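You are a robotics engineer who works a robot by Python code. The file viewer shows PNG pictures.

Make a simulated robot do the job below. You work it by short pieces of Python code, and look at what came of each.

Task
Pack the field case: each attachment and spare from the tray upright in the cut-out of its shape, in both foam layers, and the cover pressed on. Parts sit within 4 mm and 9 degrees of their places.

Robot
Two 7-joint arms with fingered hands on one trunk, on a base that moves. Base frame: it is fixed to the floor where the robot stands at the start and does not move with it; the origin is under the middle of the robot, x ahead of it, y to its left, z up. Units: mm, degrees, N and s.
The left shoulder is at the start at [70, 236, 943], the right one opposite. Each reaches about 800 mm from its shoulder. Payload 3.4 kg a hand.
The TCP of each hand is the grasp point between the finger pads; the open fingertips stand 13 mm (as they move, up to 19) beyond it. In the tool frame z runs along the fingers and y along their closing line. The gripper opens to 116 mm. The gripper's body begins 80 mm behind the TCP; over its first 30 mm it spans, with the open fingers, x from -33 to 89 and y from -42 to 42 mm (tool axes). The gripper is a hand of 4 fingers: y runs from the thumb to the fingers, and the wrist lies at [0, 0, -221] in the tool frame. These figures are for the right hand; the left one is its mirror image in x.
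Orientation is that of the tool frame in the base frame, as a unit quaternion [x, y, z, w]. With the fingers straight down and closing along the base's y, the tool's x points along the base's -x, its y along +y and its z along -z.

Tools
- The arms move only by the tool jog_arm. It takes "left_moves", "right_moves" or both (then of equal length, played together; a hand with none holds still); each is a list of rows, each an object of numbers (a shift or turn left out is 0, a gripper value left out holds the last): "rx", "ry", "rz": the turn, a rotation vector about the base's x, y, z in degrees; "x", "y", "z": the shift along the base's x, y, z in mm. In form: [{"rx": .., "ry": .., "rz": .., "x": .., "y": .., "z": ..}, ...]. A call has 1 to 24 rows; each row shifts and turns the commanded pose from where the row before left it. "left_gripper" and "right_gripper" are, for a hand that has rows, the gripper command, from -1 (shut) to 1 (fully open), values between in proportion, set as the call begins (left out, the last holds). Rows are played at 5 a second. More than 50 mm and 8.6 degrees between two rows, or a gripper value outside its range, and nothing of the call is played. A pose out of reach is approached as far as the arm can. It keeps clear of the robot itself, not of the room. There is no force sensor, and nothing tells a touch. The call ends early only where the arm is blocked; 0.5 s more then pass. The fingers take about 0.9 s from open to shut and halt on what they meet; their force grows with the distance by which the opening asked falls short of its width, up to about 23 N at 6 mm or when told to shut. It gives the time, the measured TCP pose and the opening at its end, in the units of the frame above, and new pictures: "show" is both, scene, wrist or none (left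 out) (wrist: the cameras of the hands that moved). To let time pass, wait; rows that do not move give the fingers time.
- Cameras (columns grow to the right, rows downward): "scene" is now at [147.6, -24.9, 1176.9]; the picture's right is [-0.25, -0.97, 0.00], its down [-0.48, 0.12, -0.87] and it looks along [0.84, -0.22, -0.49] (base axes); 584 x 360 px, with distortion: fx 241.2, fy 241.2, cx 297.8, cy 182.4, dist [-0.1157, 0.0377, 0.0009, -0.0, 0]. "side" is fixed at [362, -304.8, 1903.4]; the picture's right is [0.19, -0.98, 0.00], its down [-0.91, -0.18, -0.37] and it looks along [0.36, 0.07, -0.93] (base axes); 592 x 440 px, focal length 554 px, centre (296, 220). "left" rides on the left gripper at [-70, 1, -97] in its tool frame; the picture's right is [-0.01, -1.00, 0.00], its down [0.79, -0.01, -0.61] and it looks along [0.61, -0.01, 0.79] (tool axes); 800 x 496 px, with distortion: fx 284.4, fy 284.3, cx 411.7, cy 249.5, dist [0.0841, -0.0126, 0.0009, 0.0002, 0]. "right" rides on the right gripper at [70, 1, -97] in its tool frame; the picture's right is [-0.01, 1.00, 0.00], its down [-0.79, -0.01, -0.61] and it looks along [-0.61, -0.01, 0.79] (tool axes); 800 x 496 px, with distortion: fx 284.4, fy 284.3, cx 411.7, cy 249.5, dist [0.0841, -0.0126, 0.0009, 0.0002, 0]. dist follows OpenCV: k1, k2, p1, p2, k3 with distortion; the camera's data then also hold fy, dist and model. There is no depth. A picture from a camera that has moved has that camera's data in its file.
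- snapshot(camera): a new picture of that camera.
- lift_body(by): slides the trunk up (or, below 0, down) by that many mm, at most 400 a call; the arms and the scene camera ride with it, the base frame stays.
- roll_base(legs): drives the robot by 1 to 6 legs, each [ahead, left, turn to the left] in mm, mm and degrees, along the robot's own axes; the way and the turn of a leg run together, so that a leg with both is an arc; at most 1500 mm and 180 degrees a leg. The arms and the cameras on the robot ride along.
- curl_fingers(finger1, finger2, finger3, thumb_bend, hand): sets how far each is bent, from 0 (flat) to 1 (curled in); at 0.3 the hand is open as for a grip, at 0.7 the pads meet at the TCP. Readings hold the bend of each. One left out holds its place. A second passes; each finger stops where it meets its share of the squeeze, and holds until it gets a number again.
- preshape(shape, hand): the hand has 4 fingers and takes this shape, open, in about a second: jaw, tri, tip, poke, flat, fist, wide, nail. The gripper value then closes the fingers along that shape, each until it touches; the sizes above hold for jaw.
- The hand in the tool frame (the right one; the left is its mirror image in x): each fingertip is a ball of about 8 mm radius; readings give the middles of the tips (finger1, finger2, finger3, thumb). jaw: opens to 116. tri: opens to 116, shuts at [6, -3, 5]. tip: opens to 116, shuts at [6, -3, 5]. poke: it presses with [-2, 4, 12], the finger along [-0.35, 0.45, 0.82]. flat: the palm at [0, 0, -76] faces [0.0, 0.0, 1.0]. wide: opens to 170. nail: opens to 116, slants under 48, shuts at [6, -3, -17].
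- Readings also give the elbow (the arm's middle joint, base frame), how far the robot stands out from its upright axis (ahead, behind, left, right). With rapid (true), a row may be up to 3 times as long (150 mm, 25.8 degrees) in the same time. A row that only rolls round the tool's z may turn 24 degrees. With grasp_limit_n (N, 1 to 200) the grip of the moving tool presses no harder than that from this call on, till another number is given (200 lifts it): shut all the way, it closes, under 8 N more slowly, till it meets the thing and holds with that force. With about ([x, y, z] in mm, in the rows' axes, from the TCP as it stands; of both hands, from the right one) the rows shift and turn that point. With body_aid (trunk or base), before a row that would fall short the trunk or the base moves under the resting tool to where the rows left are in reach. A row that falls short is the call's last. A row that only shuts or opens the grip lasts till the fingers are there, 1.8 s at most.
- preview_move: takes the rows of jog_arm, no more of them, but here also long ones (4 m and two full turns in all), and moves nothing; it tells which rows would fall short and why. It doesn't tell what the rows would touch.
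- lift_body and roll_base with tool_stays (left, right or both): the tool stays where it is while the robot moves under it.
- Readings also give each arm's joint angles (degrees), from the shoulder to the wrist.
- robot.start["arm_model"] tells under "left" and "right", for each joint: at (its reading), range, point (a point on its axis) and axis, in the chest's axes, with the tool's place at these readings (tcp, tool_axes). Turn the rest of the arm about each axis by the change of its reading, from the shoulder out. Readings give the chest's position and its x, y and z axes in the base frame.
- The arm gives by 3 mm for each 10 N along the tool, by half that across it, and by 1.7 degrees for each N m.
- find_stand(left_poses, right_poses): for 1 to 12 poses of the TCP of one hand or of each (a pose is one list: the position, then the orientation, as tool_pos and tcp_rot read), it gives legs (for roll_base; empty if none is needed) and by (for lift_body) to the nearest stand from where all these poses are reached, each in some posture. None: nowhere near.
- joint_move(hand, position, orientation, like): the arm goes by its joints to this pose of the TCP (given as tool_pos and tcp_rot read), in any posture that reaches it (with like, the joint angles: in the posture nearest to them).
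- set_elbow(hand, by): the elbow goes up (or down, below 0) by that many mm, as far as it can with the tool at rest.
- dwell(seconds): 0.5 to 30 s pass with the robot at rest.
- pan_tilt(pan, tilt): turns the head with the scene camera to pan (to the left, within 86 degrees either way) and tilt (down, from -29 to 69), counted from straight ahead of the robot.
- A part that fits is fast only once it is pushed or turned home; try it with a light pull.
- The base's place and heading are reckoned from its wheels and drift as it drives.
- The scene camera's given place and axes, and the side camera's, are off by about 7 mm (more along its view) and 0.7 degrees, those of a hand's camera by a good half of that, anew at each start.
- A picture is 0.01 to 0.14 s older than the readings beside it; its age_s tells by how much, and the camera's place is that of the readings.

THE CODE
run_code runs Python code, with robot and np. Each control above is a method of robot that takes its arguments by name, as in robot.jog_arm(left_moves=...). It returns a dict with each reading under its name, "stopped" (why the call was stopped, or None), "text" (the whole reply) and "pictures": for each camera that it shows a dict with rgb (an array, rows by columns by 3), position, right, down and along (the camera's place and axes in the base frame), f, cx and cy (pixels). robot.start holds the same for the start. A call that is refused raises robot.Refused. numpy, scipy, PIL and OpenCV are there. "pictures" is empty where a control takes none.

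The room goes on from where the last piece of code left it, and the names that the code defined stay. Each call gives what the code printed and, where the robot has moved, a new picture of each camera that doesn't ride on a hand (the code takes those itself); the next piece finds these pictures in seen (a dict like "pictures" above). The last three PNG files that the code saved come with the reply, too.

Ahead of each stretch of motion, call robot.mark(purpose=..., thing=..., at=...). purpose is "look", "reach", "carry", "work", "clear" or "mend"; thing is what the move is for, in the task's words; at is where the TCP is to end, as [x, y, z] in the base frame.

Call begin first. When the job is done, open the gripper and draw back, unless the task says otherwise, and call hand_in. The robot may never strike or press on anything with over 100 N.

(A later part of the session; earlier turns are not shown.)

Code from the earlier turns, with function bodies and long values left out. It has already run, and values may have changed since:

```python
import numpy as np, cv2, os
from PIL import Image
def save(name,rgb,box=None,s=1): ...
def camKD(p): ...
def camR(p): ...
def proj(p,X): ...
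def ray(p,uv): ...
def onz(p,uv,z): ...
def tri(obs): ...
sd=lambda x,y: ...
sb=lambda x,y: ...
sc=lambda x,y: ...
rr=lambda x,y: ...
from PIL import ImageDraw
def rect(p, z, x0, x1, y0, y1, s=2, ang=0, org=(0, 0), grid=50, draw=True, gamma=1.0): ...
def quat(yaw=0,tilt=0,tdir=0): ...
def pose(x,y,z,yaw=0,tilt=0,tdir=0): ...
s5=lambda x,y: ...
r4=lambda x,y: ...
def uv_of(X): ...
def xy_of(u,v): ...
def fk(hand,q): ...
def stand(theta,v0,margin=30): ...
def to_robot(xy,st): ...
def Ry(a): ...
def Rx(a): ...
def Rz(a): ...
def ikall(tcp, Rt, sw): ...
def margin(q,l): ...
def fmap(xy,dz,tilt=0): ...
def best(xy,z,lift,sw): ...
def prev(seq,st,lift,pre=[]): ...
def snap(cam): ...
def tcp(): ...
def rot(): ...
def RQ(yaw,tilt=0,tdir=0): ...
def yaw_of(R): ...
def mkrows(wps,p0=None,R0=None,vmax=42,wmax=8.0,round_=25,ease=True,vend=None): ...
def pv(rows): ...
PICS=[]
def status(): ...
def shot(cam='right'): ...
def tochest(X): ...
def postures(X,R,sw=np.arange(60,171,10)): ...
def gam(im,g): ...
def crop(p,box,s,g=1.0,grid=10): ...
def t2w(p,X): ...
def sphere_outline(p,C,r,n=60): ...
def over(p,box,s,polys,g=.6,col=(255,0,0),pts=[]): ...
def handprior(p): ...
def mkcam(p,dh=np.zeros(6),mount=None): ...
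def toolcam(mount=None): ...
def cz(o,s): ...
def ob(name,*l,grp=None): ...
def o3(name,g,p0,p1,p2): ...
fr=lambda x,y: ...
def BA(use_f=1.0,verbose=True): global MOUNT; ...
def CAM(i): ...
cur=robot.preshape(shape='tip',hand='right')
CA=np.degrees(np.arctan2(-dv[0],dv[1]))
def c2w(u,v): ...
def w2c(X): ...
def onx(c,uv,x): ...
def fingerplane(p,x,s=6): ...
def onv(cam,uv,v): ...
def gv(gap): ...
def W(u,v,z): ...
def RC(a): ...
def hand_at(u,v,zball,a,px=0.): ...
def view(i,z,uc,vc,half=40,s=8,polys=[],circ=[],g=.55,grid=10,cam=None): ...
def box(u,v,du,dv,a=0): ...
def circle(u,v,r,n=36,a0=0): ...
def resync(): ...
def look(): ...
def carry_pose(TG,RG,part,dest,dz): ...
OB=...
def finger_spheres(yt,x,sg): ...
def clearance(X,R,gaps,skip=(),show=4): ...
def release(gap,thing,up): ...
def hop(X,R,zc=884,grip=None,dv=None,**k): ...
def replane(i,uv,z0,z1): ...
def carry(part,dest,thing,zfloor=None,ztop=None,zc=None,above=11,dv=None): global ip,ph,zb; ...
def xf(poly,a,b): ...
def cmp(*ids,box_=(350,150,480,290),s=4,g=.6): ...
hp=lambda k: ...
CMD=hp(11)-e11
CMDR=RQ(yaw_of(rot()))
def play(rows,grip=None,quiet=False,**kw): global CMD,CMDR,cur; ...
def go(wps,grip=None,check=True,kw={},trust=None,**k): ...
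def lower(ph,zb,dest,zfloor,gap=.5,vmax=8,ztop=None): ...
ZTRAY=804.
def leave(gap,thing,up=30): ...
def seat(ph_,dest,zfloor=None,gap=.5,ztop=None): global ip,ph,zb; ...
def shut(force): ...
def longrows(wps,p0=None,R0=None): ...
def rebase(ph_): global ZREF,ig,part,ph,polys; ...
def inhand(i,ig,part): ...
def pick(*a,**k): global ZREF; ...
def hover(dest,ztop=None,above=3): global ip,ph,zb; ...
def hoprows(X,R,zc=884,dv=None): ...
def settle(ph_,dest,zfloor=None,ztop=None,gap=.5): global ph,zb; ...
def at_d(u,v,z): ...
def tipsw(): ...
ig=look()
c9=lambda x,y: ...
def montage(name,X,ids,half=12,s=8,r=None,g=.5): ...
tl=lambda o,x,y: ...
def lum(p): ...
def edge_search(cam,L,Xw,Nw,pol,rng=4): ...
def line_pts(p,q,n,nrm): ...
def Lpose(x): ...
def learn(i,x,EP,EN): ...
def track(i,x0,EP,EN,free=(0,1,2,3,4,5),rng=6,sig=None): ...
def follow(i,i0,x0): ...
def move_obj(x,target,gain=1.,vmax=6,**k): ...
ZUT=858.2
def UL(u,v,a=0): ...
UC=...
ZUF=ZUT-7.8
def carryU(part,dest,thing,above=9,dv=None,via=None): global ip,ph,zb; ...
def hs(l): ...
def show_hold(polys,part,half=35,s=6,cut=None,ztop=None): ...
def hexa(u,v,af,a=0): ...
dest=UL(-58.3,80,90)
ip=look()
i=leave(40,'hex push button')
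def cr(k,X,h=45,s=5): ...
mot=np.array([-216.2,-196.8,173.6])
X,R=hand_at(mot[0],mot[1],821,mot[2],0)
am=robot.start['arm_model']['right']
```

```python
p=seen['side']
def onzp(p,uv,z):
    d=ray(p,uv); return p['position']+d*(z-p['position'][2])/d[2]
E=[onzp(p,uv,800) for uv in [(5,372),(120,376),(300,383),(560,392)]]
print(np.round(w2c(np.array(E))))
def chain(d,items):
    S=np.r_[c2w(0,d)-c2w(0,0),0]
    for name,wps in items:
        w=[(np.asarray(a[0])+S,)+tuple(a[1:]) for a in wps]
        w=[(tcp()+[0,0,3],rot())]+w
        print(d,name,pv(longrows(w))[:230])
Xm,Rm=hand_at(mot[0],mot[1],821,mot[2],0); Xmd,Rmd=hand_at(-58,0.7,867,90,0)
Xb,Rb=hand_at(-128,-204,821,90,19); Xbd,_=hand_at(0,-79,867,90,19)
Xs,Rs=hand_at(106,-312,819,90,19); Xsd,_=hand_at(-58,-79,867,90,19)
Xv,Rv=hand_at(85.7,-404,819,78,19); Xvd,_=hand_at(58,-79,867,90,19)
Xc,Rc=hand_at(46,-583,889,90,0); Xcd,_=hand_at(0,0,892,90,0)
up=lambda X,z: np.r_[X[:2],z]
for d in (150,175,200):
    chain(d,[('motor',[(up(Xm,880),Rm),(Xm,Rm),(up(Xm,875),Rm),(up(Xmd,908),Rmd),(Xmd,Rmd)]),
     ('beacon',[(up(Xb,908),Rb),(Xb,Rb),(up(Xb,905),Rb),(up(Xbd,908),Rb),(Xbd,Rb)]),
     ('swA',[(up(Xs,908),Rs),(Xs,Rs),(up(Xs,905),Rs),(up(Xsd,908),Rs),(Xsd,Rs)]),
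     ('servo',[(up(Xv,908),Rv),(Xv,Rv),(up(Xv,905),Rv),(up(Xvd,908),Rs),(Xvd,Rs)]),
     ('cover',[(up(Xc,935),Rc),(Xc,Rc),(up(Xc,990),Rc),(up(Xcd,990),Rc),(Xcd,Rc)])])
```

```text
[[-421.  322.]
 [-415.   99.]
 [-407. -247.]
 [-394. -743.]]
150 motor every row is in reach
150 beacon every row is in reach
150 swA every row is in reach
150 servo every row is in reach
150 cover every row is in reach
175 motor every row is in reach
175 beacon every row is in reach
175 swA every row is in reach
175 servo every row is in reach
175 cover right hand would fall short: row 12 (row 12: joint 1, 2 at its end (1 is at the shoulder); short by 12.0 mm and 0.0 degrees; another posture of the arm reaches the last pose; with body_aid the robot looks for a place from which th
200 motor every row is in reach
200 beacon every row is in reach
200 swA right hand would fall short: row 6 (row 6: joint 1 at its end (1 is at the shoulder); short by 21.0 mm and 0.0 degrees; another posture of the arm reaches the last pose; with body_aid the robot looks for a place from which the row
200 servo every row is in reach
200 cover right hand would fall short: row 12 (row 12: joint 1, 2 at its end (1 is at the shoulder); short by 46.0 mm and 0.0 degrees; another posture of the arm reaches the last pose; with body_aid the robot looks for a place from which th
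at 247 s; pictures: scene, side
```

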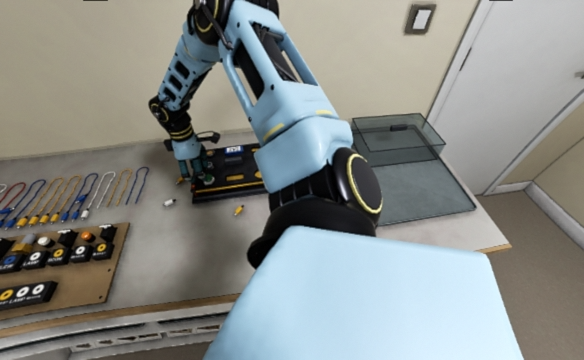

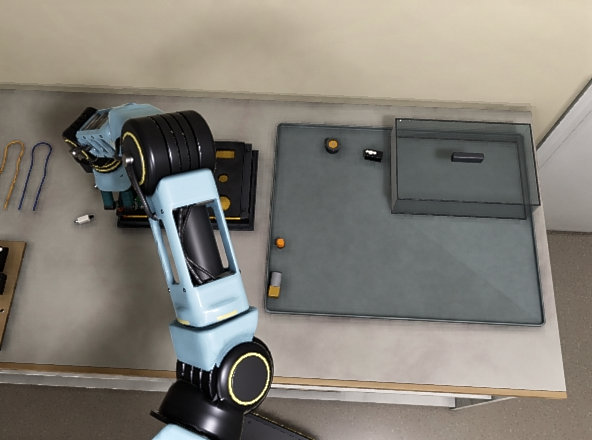

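```python
robot.mark(purpose='reach',thing='gear motor',at=[float(a) for a in Xm])
t0=tcp().copy()
cur=robot.roll_base(legs=[[-135.4,-51.8,0]]); print(cur['text'][:600]); print(cur['robot x, y, heading'],cur['stopped'],cur['chest position'])
i=look()
print(tcp(),tcp()-t0,CMD,yaw_of(rot()),yaw_of(CMDR))
save('a.png',view(i,ZUT,0,-10,(100,120),4.5,[(q,ZUT,(0,255,0)) for q in UC.values()],grid=20))
save('b.png',PICS[i]['rgb'])
```

```text
clock: 249.5
left_tool_pos: [175.7, 89.4, 1300.0]
left_tcp_rot: [-0.621, 0.784, -0.001, -0.003]
left_finger_gap: 116.0
left_shape: jaw
left_bend: [0.3, 0.3, 0.3, 0.3]
left_fingertips: [[-18.6, 66.0, 4.5], [19.5, 66.8, 5.5], [19.0, -66.1, 5.2], [-18.9, -66.2, 4.8]]
left_joint angles: [133.4, 25.0, -93.5, 71.9, -55.3, 115.3, -36.3]
left_elbow: [-63.0, -43.4, 1377.6]
right_tool_pos: [781.0, -46.8, 899.8]
right_tcp_rot: [0.752, -0.659, 0.002, 0.001]
right_finger_gap: 39.6
right_shape: tip
right_bend: [0.56, 0.56, 0.56, 0.56]
right_fingertips: [[18.1, 28.0, 5.0], [-19.2, 28.4, 4.7], [-18.8, -27.7, 
[196.9, -368.9, 76.8] None [197.5, -366.4, 1203.3]
pic 94 right
[780.99 -47.33 899.66] [  18.41 -144.57   -1.27] [758.78  97.71 901.8 ] 97.50567831718612 97.67368511315951
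at 249 s; pictures: scene, side, a.png, b.png
```

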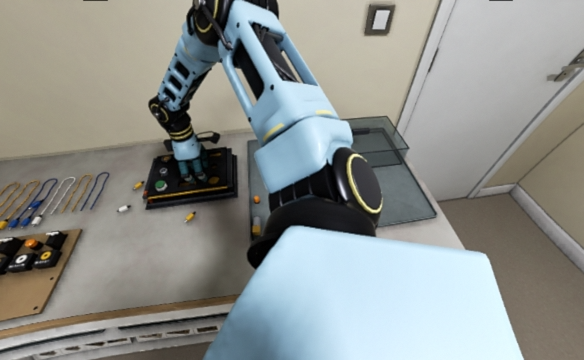

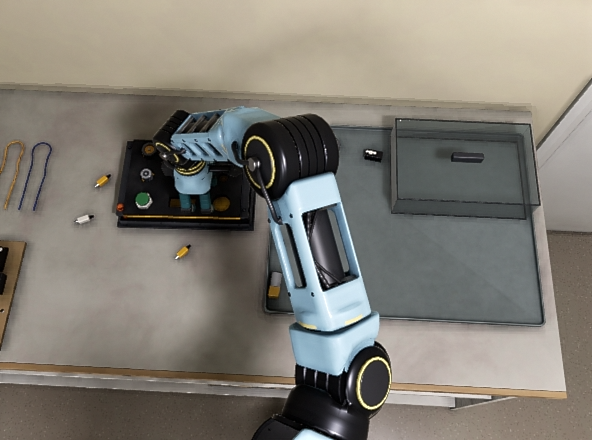

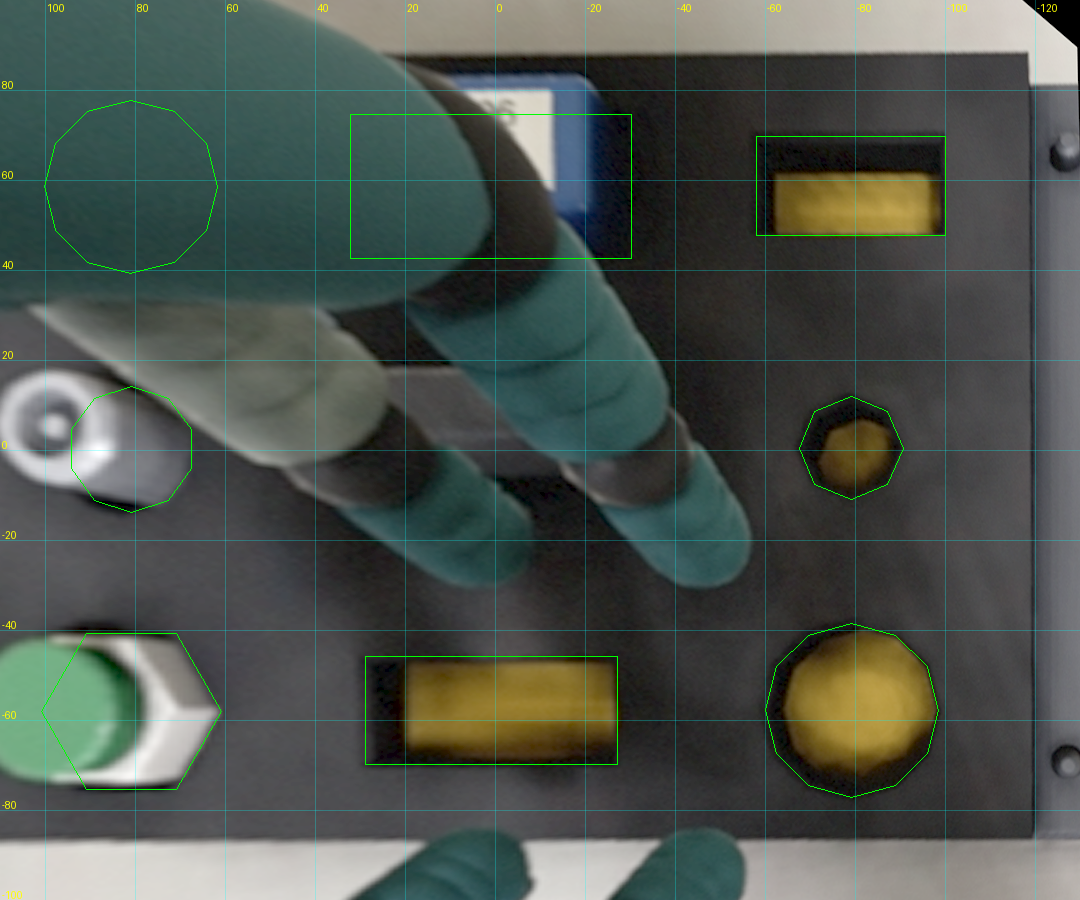

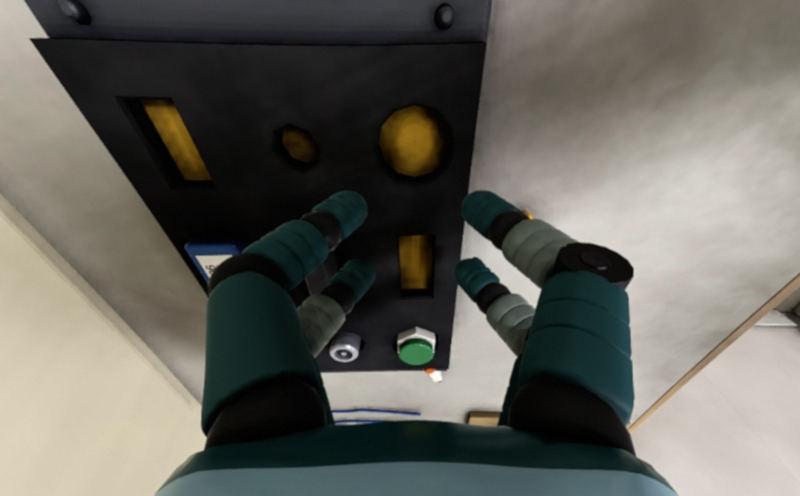

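```python
CMD=CMD+np.array([17.8,-143.6,0])
X,R=Xm,Rm
hop(X+[0,0,32],R,zc=882,grip=gv(30))
i=look()
def motor_polys(p):
    o=np.array([0,0,0.]); # local: gearbox toward +x (direction p[2])
    f=lambda q:xf(np.array(q,float),o,np.array(p,float))
    return [(f([[26,10],[26,-10],[6,-10],[6,10]]),21.),(f([[26,10],[26,-10],[6,-10],[6,10]]),0.),(f([[6,9.5],[6,-9.5],[-26,-9.5],[-26,9.5]]),10.5)]
save('a.png',hs([view(i,825,mot[0],mot[1],40,7,[(q,ZTRAY+h,(255,0,0)) for q,h in motor_polys(mot)])]))
save('b.png',PICS[i]['rgb'])
```

```text
t 252.6 tcp [647.5, -220.8, 856.9] yaw -178.7 gap 29.5 q [-15, 132, -40, 135, -93, 23, 23] err [ 4.73 -2.98 -1.95] [-0.    0.   -0.07]
aim [ 643.67 -217.05  858.  ]
pic 95 right
at 253 s; pictures: scene, side, a.png, b.png
```

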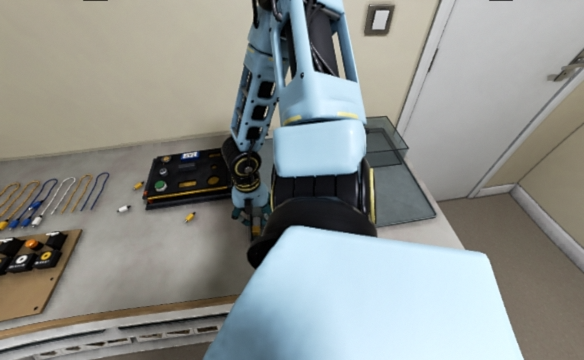

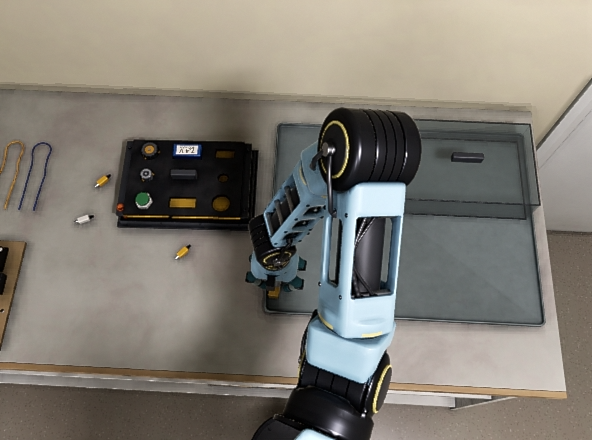

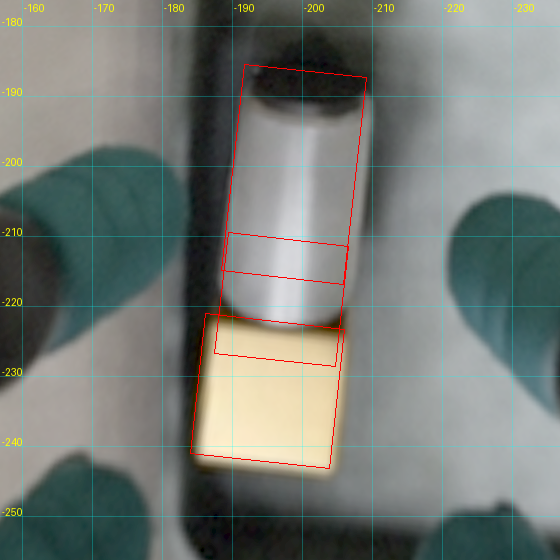

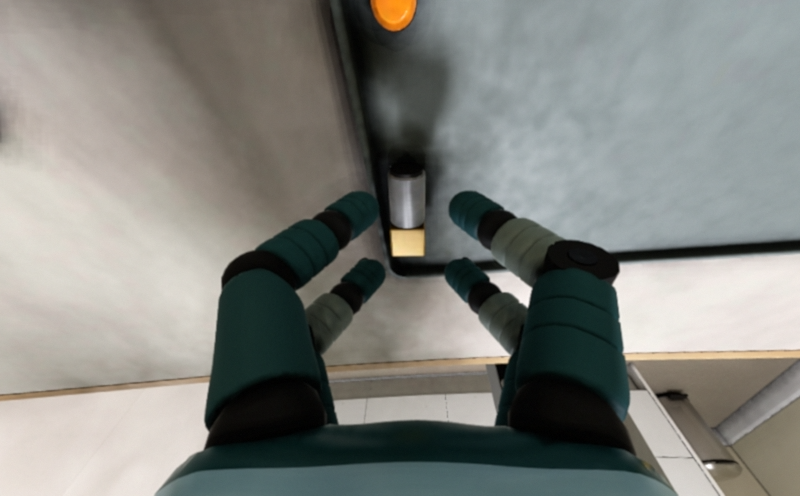

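```python
CMD=CMD+np.array([2.2,-.7,-1.])
part=np.array([-216.7,-197.0,173.6])
pick(part,821,173.6,0,30,force=18)
print(tipsw())
polys=motor_polys(part)
save('a.png',hs([view(ig,825,part[0],part[1],40,7,[(q,ZTRAY+h,(255,0,0)) for q,h in polys])]))
save('b.png',PICS[ig]['rgb'])
```

```text
t 253.6 tcp [645.9, -219.3, 825.9] yaw -178.7 gap 29.5 q [-21, 125, -36, 132, -104, 25, 32] err [ 4.16 -2.97 -0.87] [ 0.    0.   -0.07]
aim [ 643.2  -217.32  826.  ]
t 254.2 tcp [643.7, -217.8, 827.3] yaw -178.9 gap 29.5 q [-22, 125, -36, 132, -105, 25, 33] err [ 3.53 -2.23  0.41] [-0.11 -0.   -0.18]
255.4 12.2 [ 13.4  16.9 -15.2 -10.5]
255.9 11.7 [  8.7  15.6 -13.4  -7.4]
256.2 11.6 [  8.9  16.1 -13.4  -7.4]
256.5 11.3 [  8.9  16.1 -13.4  -7.4]
pic 96 right
[[-198.3, -208.7, 828.1], [-236.7, -211.5, 824.0], [-233.3, -182.2, 825.8], [-196.5, -192.5, 828.4]]
at 257 s; pictures: scene, side, a.png, b.png
```

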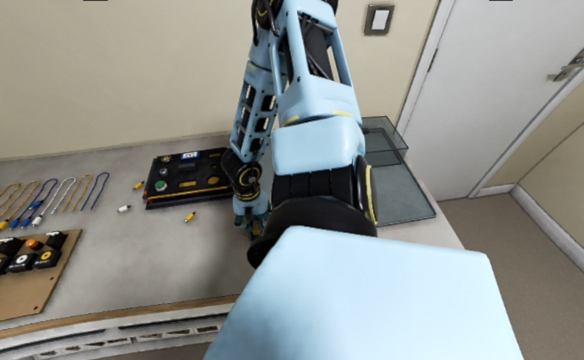

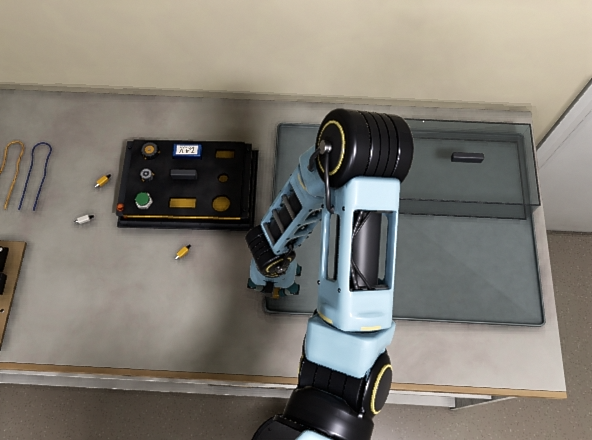

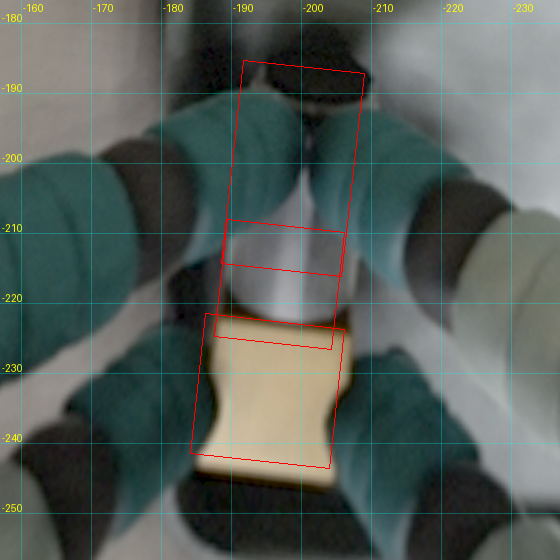

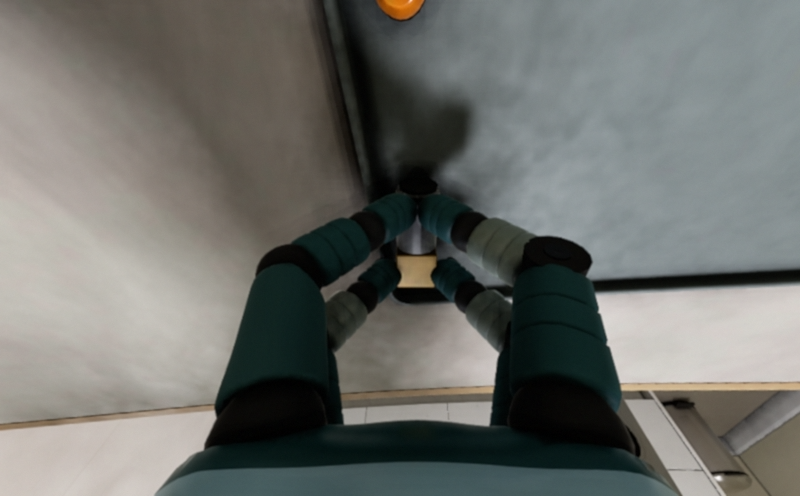

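```python
part=np.array([-217.3,-197.3,173.6])
g=part[:2]+13*np.array([np.cos(np.radians(173.6)),np.sin(np.radians(173.6))])
X,R=hand_at(g[0],g[1],820.0,173.6,19)
print(X,pv(longrows([(X+[0,0,3],R),(X,R),(X+[0,0,45],R),(W(-170,-120,905),RC(150)),(W(-58,32,908),RC(90)),(W(-58,32,872),RC(90))])))
robot.mark(purpose='mend',thing='gear motor',at=[float(a) for a in X])
play([dict(x=0.)],grip=gv(30))
go([(X+[0,0,4],R),(X,R)],vmax=18,round_=5,trust=.8); print('aim',X,tipsw())
i=look()
save('a.png',hs([view(i,825,part[0],part[1],40,7,[(q,ZTRAY+h,(255,0,0)) for q,h in motor_polys(part)])]))
```

```text
[ 610.65 -218.44  825.  ] every row is in reach
t 257.8 tcp [642.5, -216.8, 827.2] yaw -178.9 gap 30.0 q [-22, 125, -36, 132, -105, 25, 33] err [ 2.33 -1.23  0.31] [-0.   -0.   -0.18]
t 259.1 tcp [610.8, -219.2, 825.1] yaw -178.9 gap 30.3 q [-21, 121, -33, 137, -114, 31, 43] err [ 2.32 -1.79  0.19] [-0.   -0.   -0.18]
aim [ 610.65 -218.44  825.  ] [[-232.7, -220.5, 820.8], [-270.8, -215.2, 820.6], [-265.9, -169.6, 820.1], [-227.7, -174.3, 820.7]]
pic 97 right
at 259 s; pictures: scene, side, a.png
```

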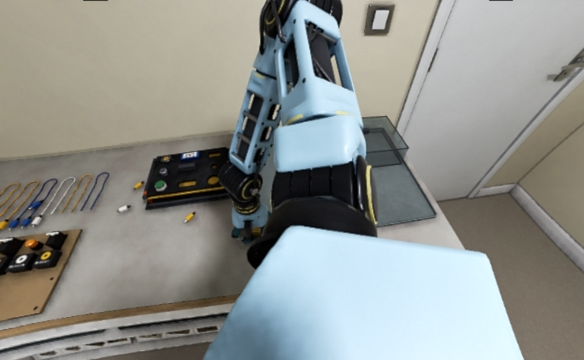

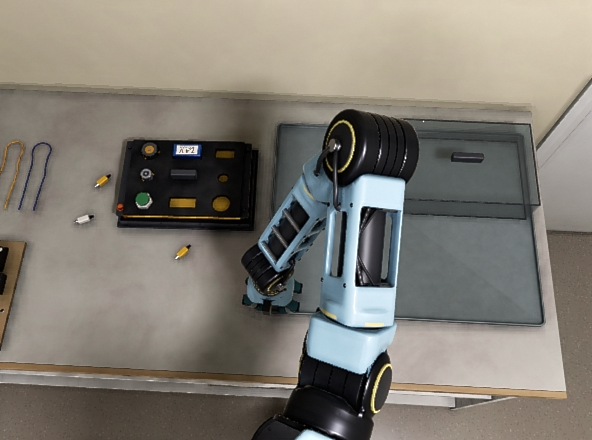

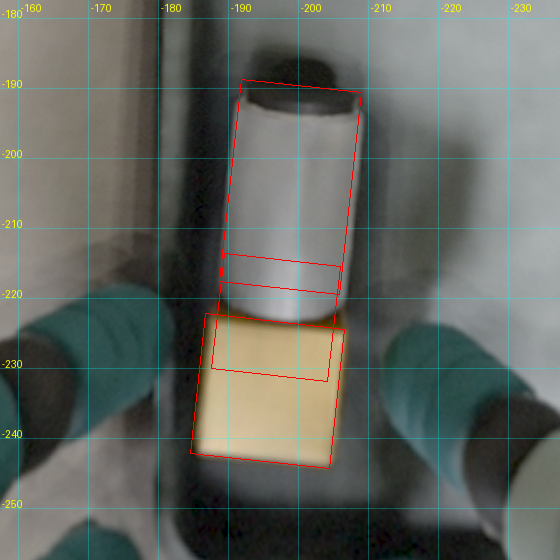

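```python
play([dict(x=-.15,y=1.1,z=-1.4)]); print(tipsw())
shut(20); ig=look(); TG=tcp().copy(); RG=rot(); ZREF=ZTRAY
print(tipsw(),TG)
polys=motor_polys(part)
save('a.png',hs([view(ig,825,part[0],part[1],40,7,[(q,ZTRAY+h,(255,0,0)) for q,h in polys])]))
```

```text
t 259.4 tcp [610.7, -218.7, 824.9] yaw -178.7 gap 30.5 q [-21, 121, -33, 137, -114, 31, 43] err [ 2.37 -2.39  1.39] [-0.23 -0.   -0.07]
[[-232.7, -220.0, 820.7], [-271.1, -216.3, 820.1], [-266.0, -169.2, 819.8], [-227.8, -173.8, 820.4]]
260.6 16.3 [ 15.   16.1 -12.5 -17.2]
261.4 16.1 [ 14.4   8.9  -3.3 -16.8]
262.2 16.2 [ 14.4   8.4  -3.4 -16.8]
262.6 16.2 [ 13.2   8.4  -2.2 -16.8]
262.9 16.3 [ 13.2   8.4  -2.2 -16.2]
pic 98 right
[[-231.4, -207.0, 820.2], [-269.1, -198.1, 824.2], [-267.9, -187.6, 824.0], [-228.4, -177.8, 820.7]] [ 610.4  -216.56  824.75]
at 263 s; pictures: scene, side, a.png
```

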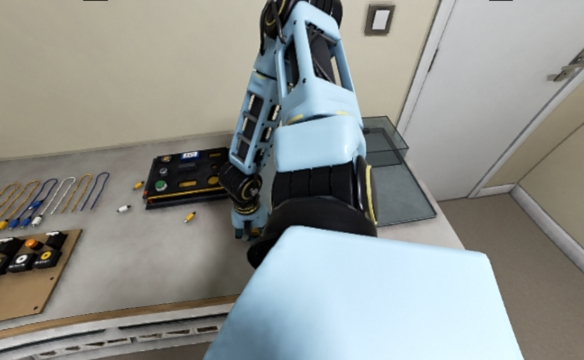

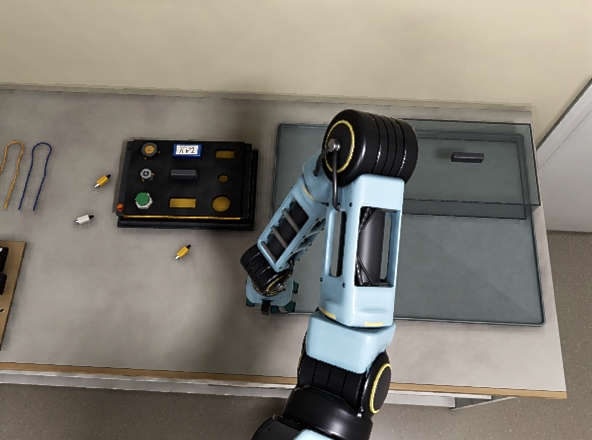

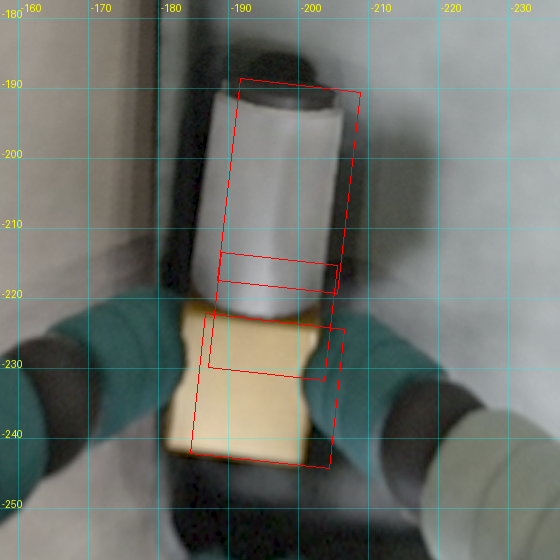

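```python
part=np.array([-217.2,-194.0,173.5]); polys=motor_polys(part)
dest=UL(-58.3,0,90)
carryU(part,dest,'gear motor',via=(-170,-115))
show_hold(polys,part,half=38,s=5.5)
print(tipsw())
```

```text
t 266.6 tcp [768.8, 30.8, 887.1] yaw 97.9 gap 16.5 q [-62, 137, 14, 68, -41, 54, 62] err [ 2.42 -0.97 -1.62] [-0.09  0.08 -0.2 ]
aim [768.07  31.36 887.95]
pic 99 right
part now [-57.1    0.7   89.88] 867.1409390988879
[[-72.1, 13.6, 883.6], [-66.9, 51.8, 887.3], [-56.3, 51.9, 887.0], [-42.2, 13.7, 883.8]]
at 267 s; pictures: scene, side, a.png
```

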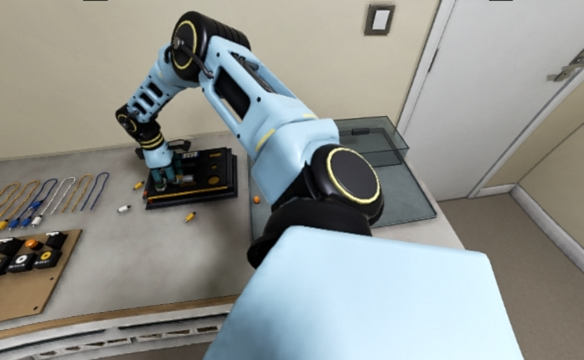

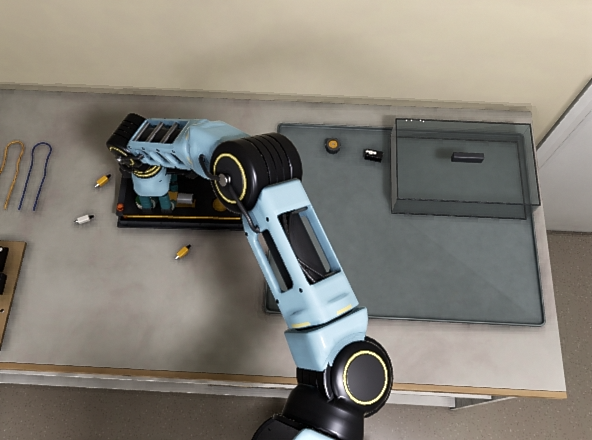

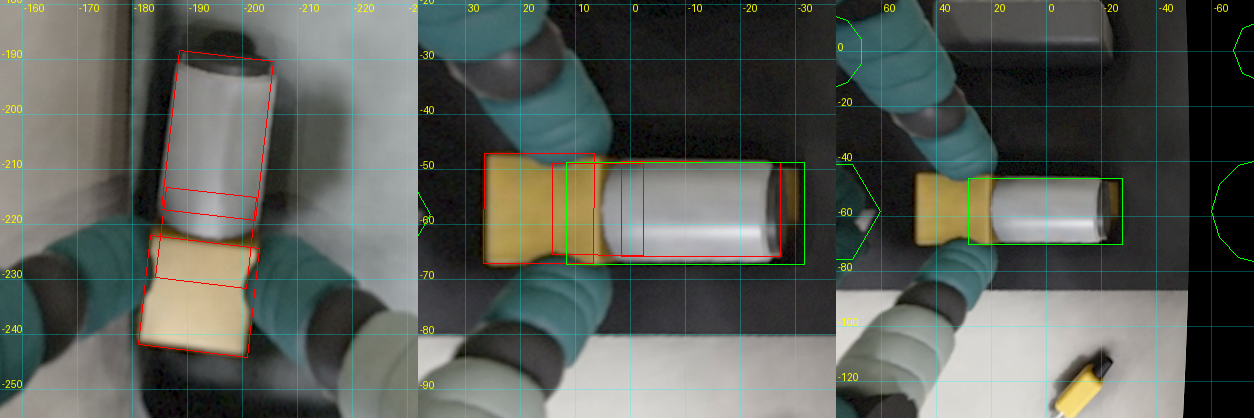

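```python
save('a.png',hs([view(ip,ZUT,-58,-5,(35,45),7,[],g=.35),view(ip,ZUT,-58,-5,(35,45),7,[(q,ZUT,(0,255,0)) for q in UC.values()],g=.35)]))
print(pv([dict(z=-8.),dict(z=-9.)]))
```

```text
every row is in reach
at 267 s; pictures: scene, side, a.png
```

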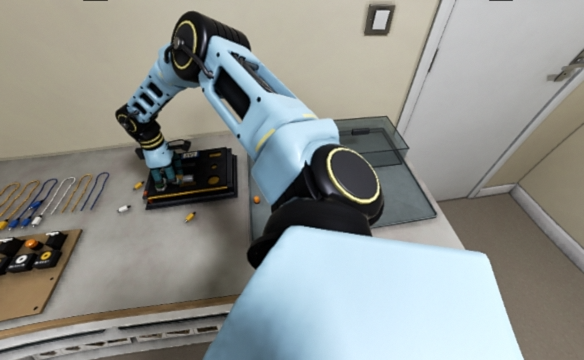

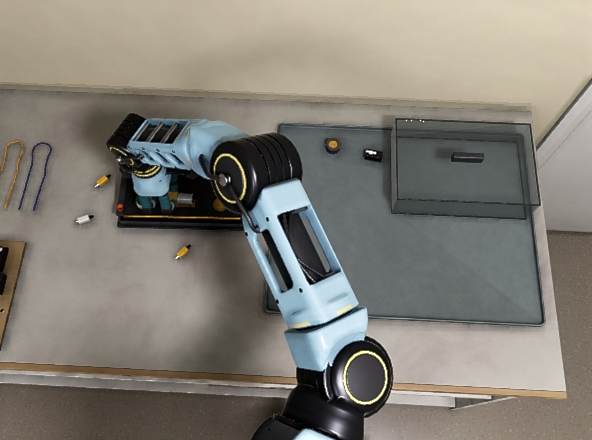

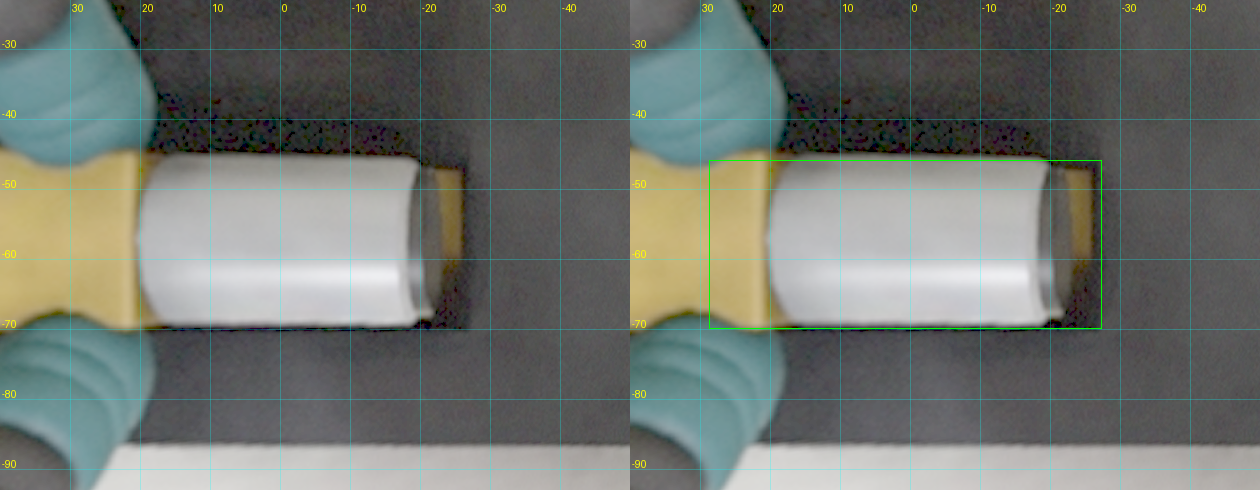

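```python
try: settle([-57.25,0.7,89.9],dest,zfloor=ZUF,ztop=ZUT,gap=.8)
except RuntimeError as e: print(e); ph,zb=inhand(ip,ig,part); print(ph,zb)
show_hold(polys,part,half=38,s=5.5)
print(tipsw())
```

```text
t 267.8 tcp [767.7, 30.0, 872.1] yaw 97.9 gap 16.6 q [-65, 137, 15, 66, -40, 52, 62] err [ 1.83 -1.71 -0.7 ] [-0.24 -0.1  -0.4 ]
aim [768.44  31.44 871.91]
pic 100 right
seat err [-0.66 -1.05  0.68]
seated [-58.65  -0.32  90.  ] 851.9846995467982
[[-73.6, 12.6, 868.4], [-68.4, 50.9, 872.0], [-57.8, 50.9, 871.7], [-43.7, 12.7, 868.6]]
at 268 s; pictures: scene, side, a.png
```

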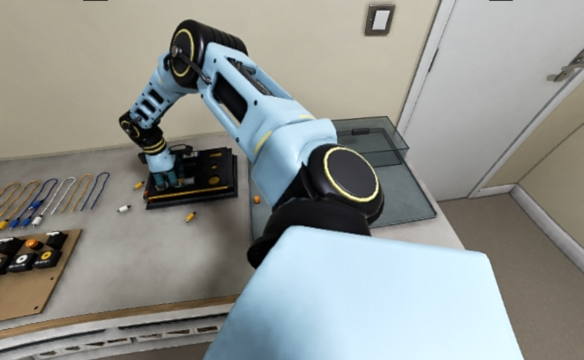

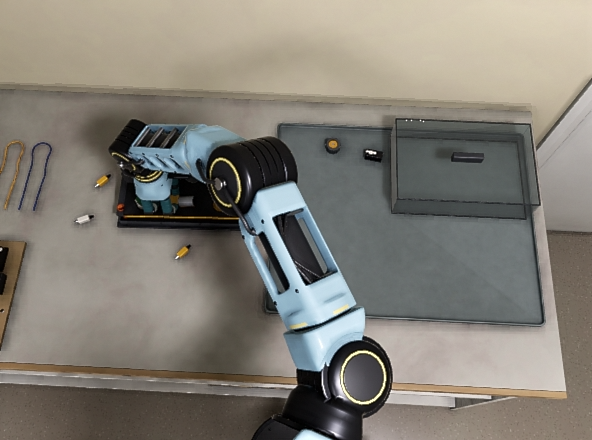

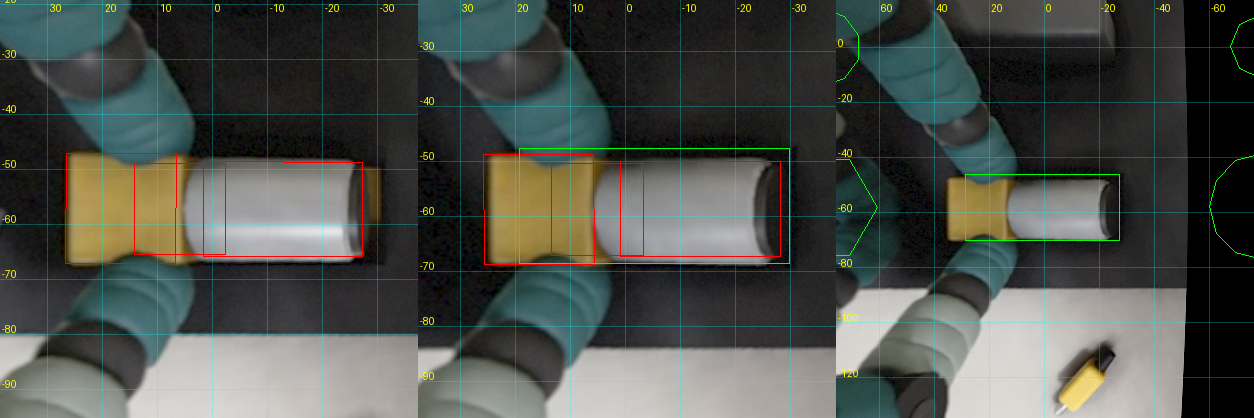

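```python
d=c2w(.6,2.4)-c2w(0,0); i0=ip
play([dict(x=float(d[0]),y=float(d[1]),z=-.3)])
ip=look(); ph,zb=inhand(ip,ig,part); print(ph,zb)
show_hold(polys,part,half=38,s=5.5)
save('b.png',hs([crop(PICS[k],(370,130,460,240),5,g=.6) for k in (98,99,i0,ip)]))
```

```text
t 268.5 tcp [767.3, 32.0, 872.0] yaw 97.9 gap 16.6 q [-66, 138, 15, 66, -40, 53, 62] err [ 1.15 -2.17 -0.5 ] [-0.4  -0.11 -0.4 ]
pic 101 right
[-58.56   1.19  89.92] 851.5273437849769
at 269 s; pictures: scene, side, a.png, b.png
```

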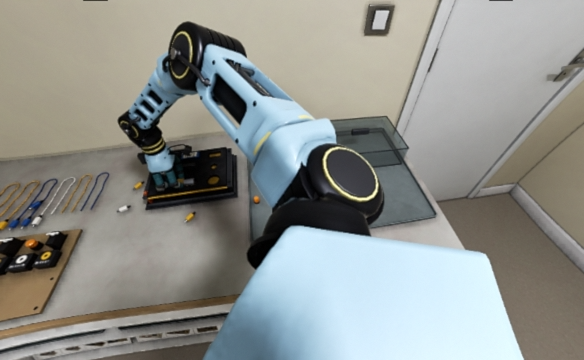

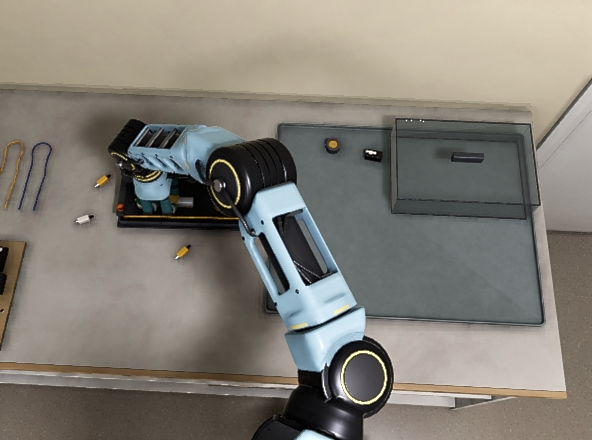

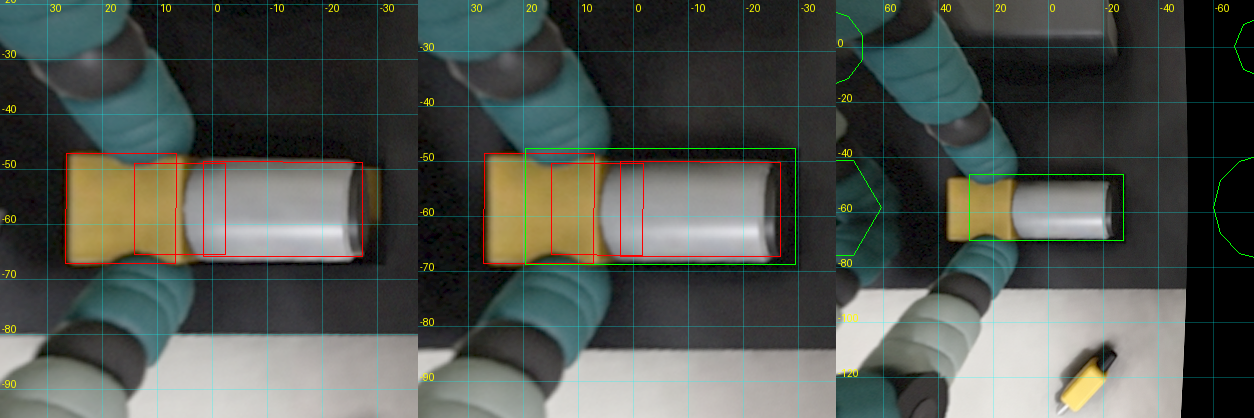

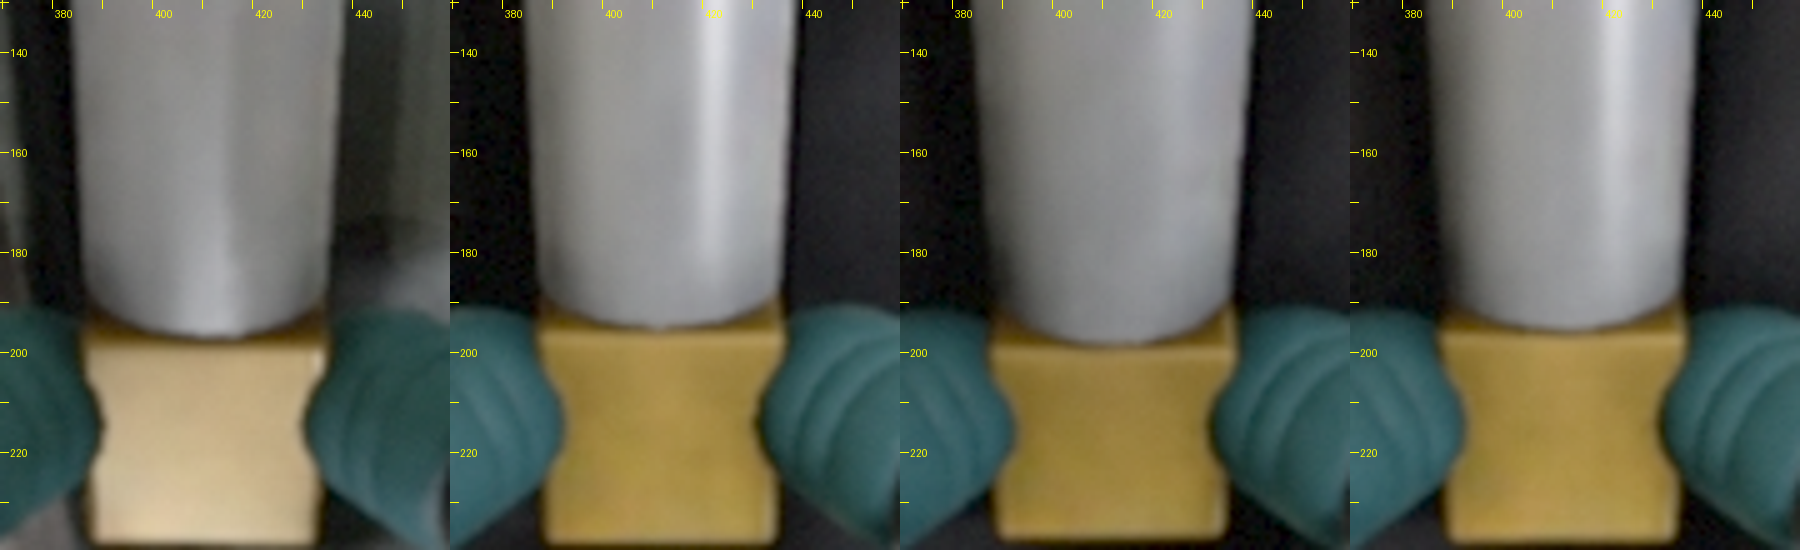

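```python
i=leave(29,'gear motor')
OB.pop('motor'); OB['mot1']=(box(-58,0.7,20,52,0),872)
save('a.png',hs([view(i,ZUF+21,dest[0],dest[1],40,7,[(q,ZUF+h,(255,0,0)) for q,h in motor_polys(dest)]+[(q,ZUT,(0,255,0)) for q in UC.values()])]))
bs=[]
for k in (78,83,95,96,10,19):
    try: bs.append(view(k,815,-128,-204,25,5))
    except Exception as e: print(k,e)
save('b.png',hs(bs))
X,R=hand_at(-128,-204,819,90,19)
print(clearance(X,R,([16,26],[0,26]),skip=('beacon',)))
Xd,Rd=hand_at(0.4,-79.2,867,90,19); print(clearance(Xd,Rd,([16,26],[0,26]),skip=('foam',)))
print(pv(longrows(hoprows(X+[0,0,32],R,zc=905)+[(X,R)])))
```

```text
t 269.9 tcp [766.6, 34.4, 872.2] yaw 97.9 gap 29.7 q [-66, 138, 15, 66, -40, 52, 62] err [ 0.45  0.23 -0.3 ] [-0.24 -0.1  -0.4 ]
t 270.7 tcp [769.1, 30.3, 900.8] yaw 98.0 gap 29.3 q [-60, 137, 13, 69, -41, 55, 63] err [ 2.61 -1.98 -1.98] [-0.07 -0.09 -0.24]
pic 102 right
[('rim', 5.0), ('foam', 34.6), ('mot1', 129.8), ('handle', 150.5)]
[('handle', 9.0), ('batt', 13.4), ('mot1', 18.3), ('hex1', 98.6)]
every row is in reach
at 271 s; pictures: scene, side, a.png, b.png
```

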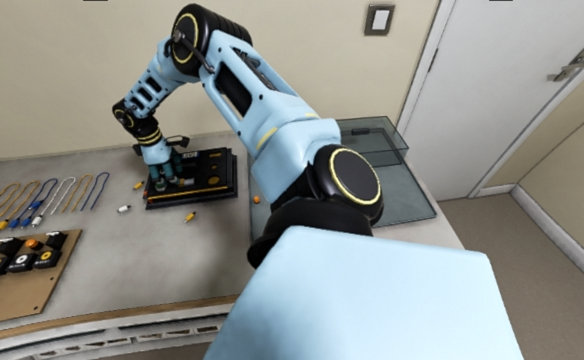

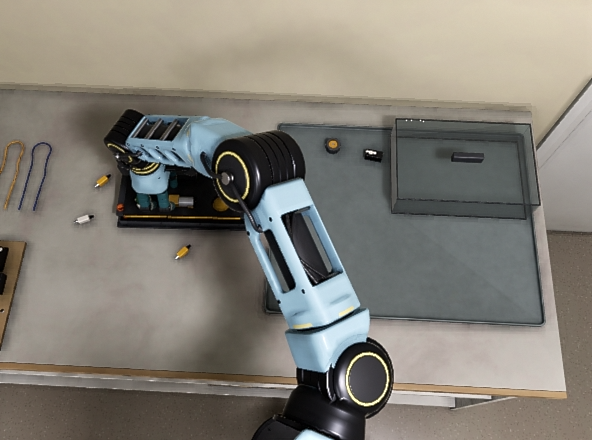

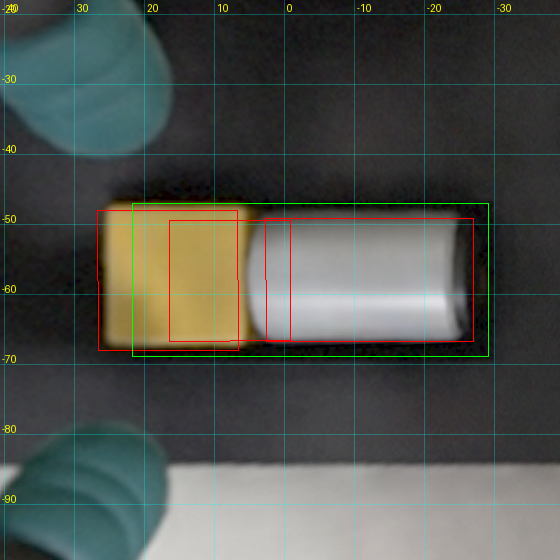

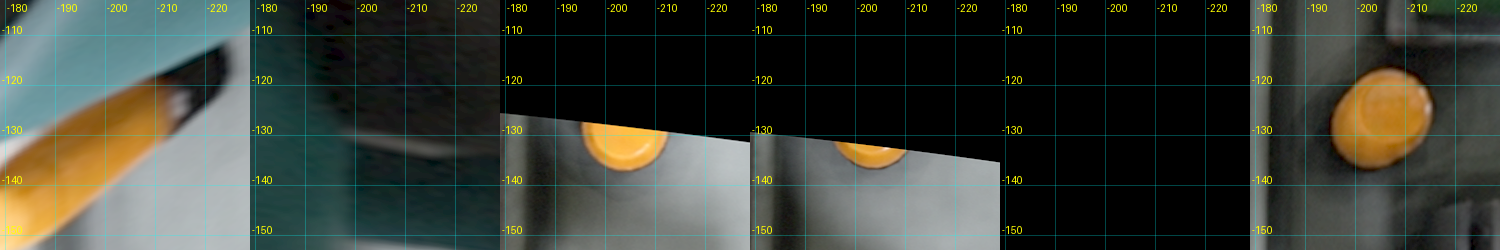

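```python
def sideview(k,u,v,half=18,z0=800,z1=834,s=10):
    c=CAM(k); C=c['position']; P=W(u,v,815); d=(P-C)[:2]; d/=np.linalg.norm(d); e=np.array([d[1],-d[0],0])
    xs=np.arange(-half,half,1/s); zs=np.arange(z1,z0,-1/s); A,Z=np.meshgrid(xs,zs)
    X=np.stack([P[0]+A*e[0],P[1]+A*e[1],Z],-1); uv=proj(c,X.reshape(-1,3)).reshape(A.shape+(2,)).astype(np.float32)
    I=Image.fromarray(gam(cv2.remap(PICS[k]['rgb'],uv[...,0],uv[...,1],cv2.INTER_CUBIC),.7)); D=ImageDraw.Draw(I,'RGBA')
    for z in range(805,z1,5): D.line([(0,(z1-z)*s),(2*half*s,(z1-z)*s)],fill=(0,255,255,70)); D.text((2,(z1-z)*s),str(z),fill=(255,255,0))
    for x in range(-15,16,5): D.line([((x+half)*s,0),((x+half)*s,(z1-z0)*s)],fill=(0,255,255,70))
    D.text((40,2),'%d el %.0f'%(k,np.degrees(np.arctan2(C[2]-815,np.linalg.norm((P-C)[:2])))),fill=(255,255,0))
    return np.array(I)
L=[]
for k in range(4,len(PICS)):
    c=CAM(k)
    try: uv=proj(c,W(-128,-204,815))
    except: continue
    if np.dot(W(-128,-204,815)-c['position'],c['along'])>30 and 20<uv[0]<780 and 20<uv[1]<480:
        px=PICS[k]['rgb'][int(uv[1]),int(uv[0])].astype(int)
        if px[0]>px[2]+50: L.append((k,round(np.linalg.norm((W(-128,-204,815)-c['position'])[:2]))))
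print(L)
ks=[k for k,d in sorted(L,key=lambda a:-a[1])][:8]
save('a.png',np.vstack([hs([sideview(k,-128,-204,z0=796,z1=840,s=8) for k in ks[:4]]),hs([sideview(k,-128,-204,z0=796,z1=840,s=8) for k in ks[4:8]])]))
```

```text
[(4, 193), (5, 255), (6, 256), (14, 91), (15, 90), (19, 50), (20, 50), (22, 50), (23, 49), (27, 235), (50, 316), (55, 309), (56, 310), (57, 310), (58, 251), (59, 253), (61, 253), (64, 457), (71, 183), (72, 184), (78, 259), (82, 282), (88, 241), (89, 238)]
at 271 s; pictures: a.png
```

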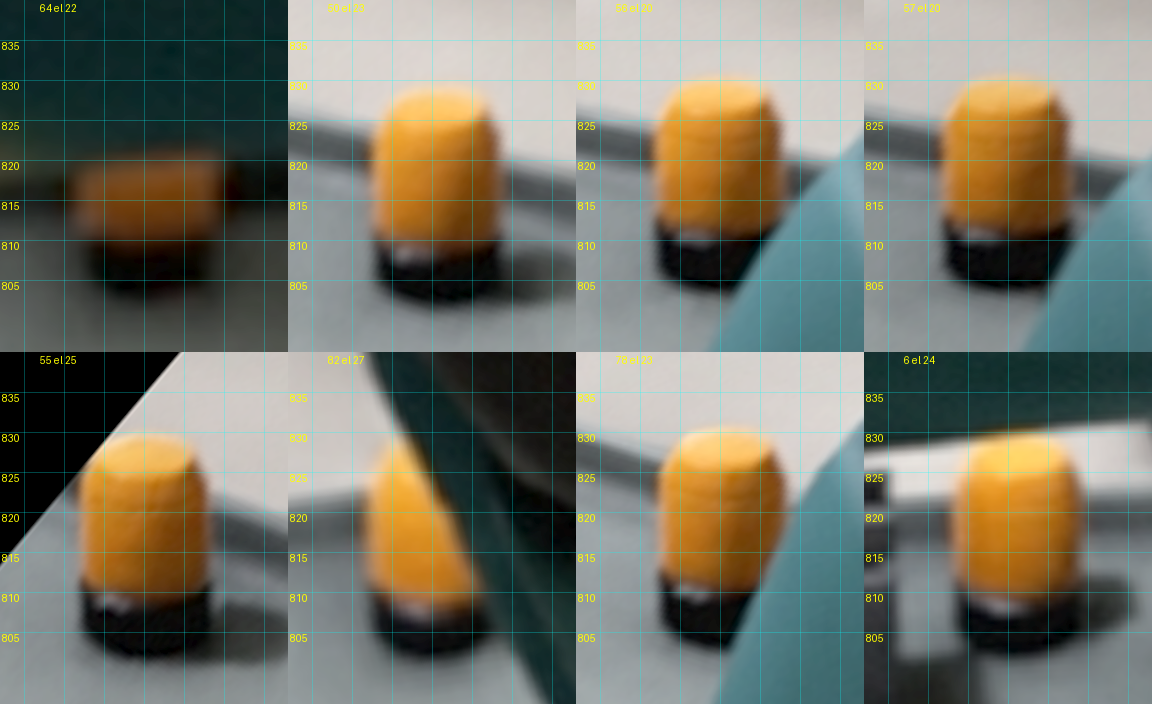

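```python
robot.mark(purpose='reach',thing='beacon',at=[float(a) for a in X])
hop(X+[0,0,32],R,zc=903,grip=gv(27))
i=look()
pp=[(circle(-128,-204,8),823.5,(255,0,0)),(circle(-128,-204,6),827,(255,0,0)),(circle(-128,-204,8.2),805,(0,255,0))]
save('a.png',hs([view(i,827,-128,-204,22,11,pp)])); print(tipsw())
```

```text
t 273.1 tcp [728.6, -194.5, 853.9] yaw 97.4 gap 26.7 q [-20, 129, -37, 117, -63, 26, 73] err [ 0.96 -1.8  -3.07] [ 0.01 -0.16 -0.35]
aim [ 729.48 -193.5   856.  ]
pic 103 right
[[-150.6, -204.4, 848.8], [-150.6, -167.0, 849.2], [-107.9, -167.8, 849.4], [-108.0, -206.3, 849.8]]
at 273 s; pictures: scene, side, a.png
```

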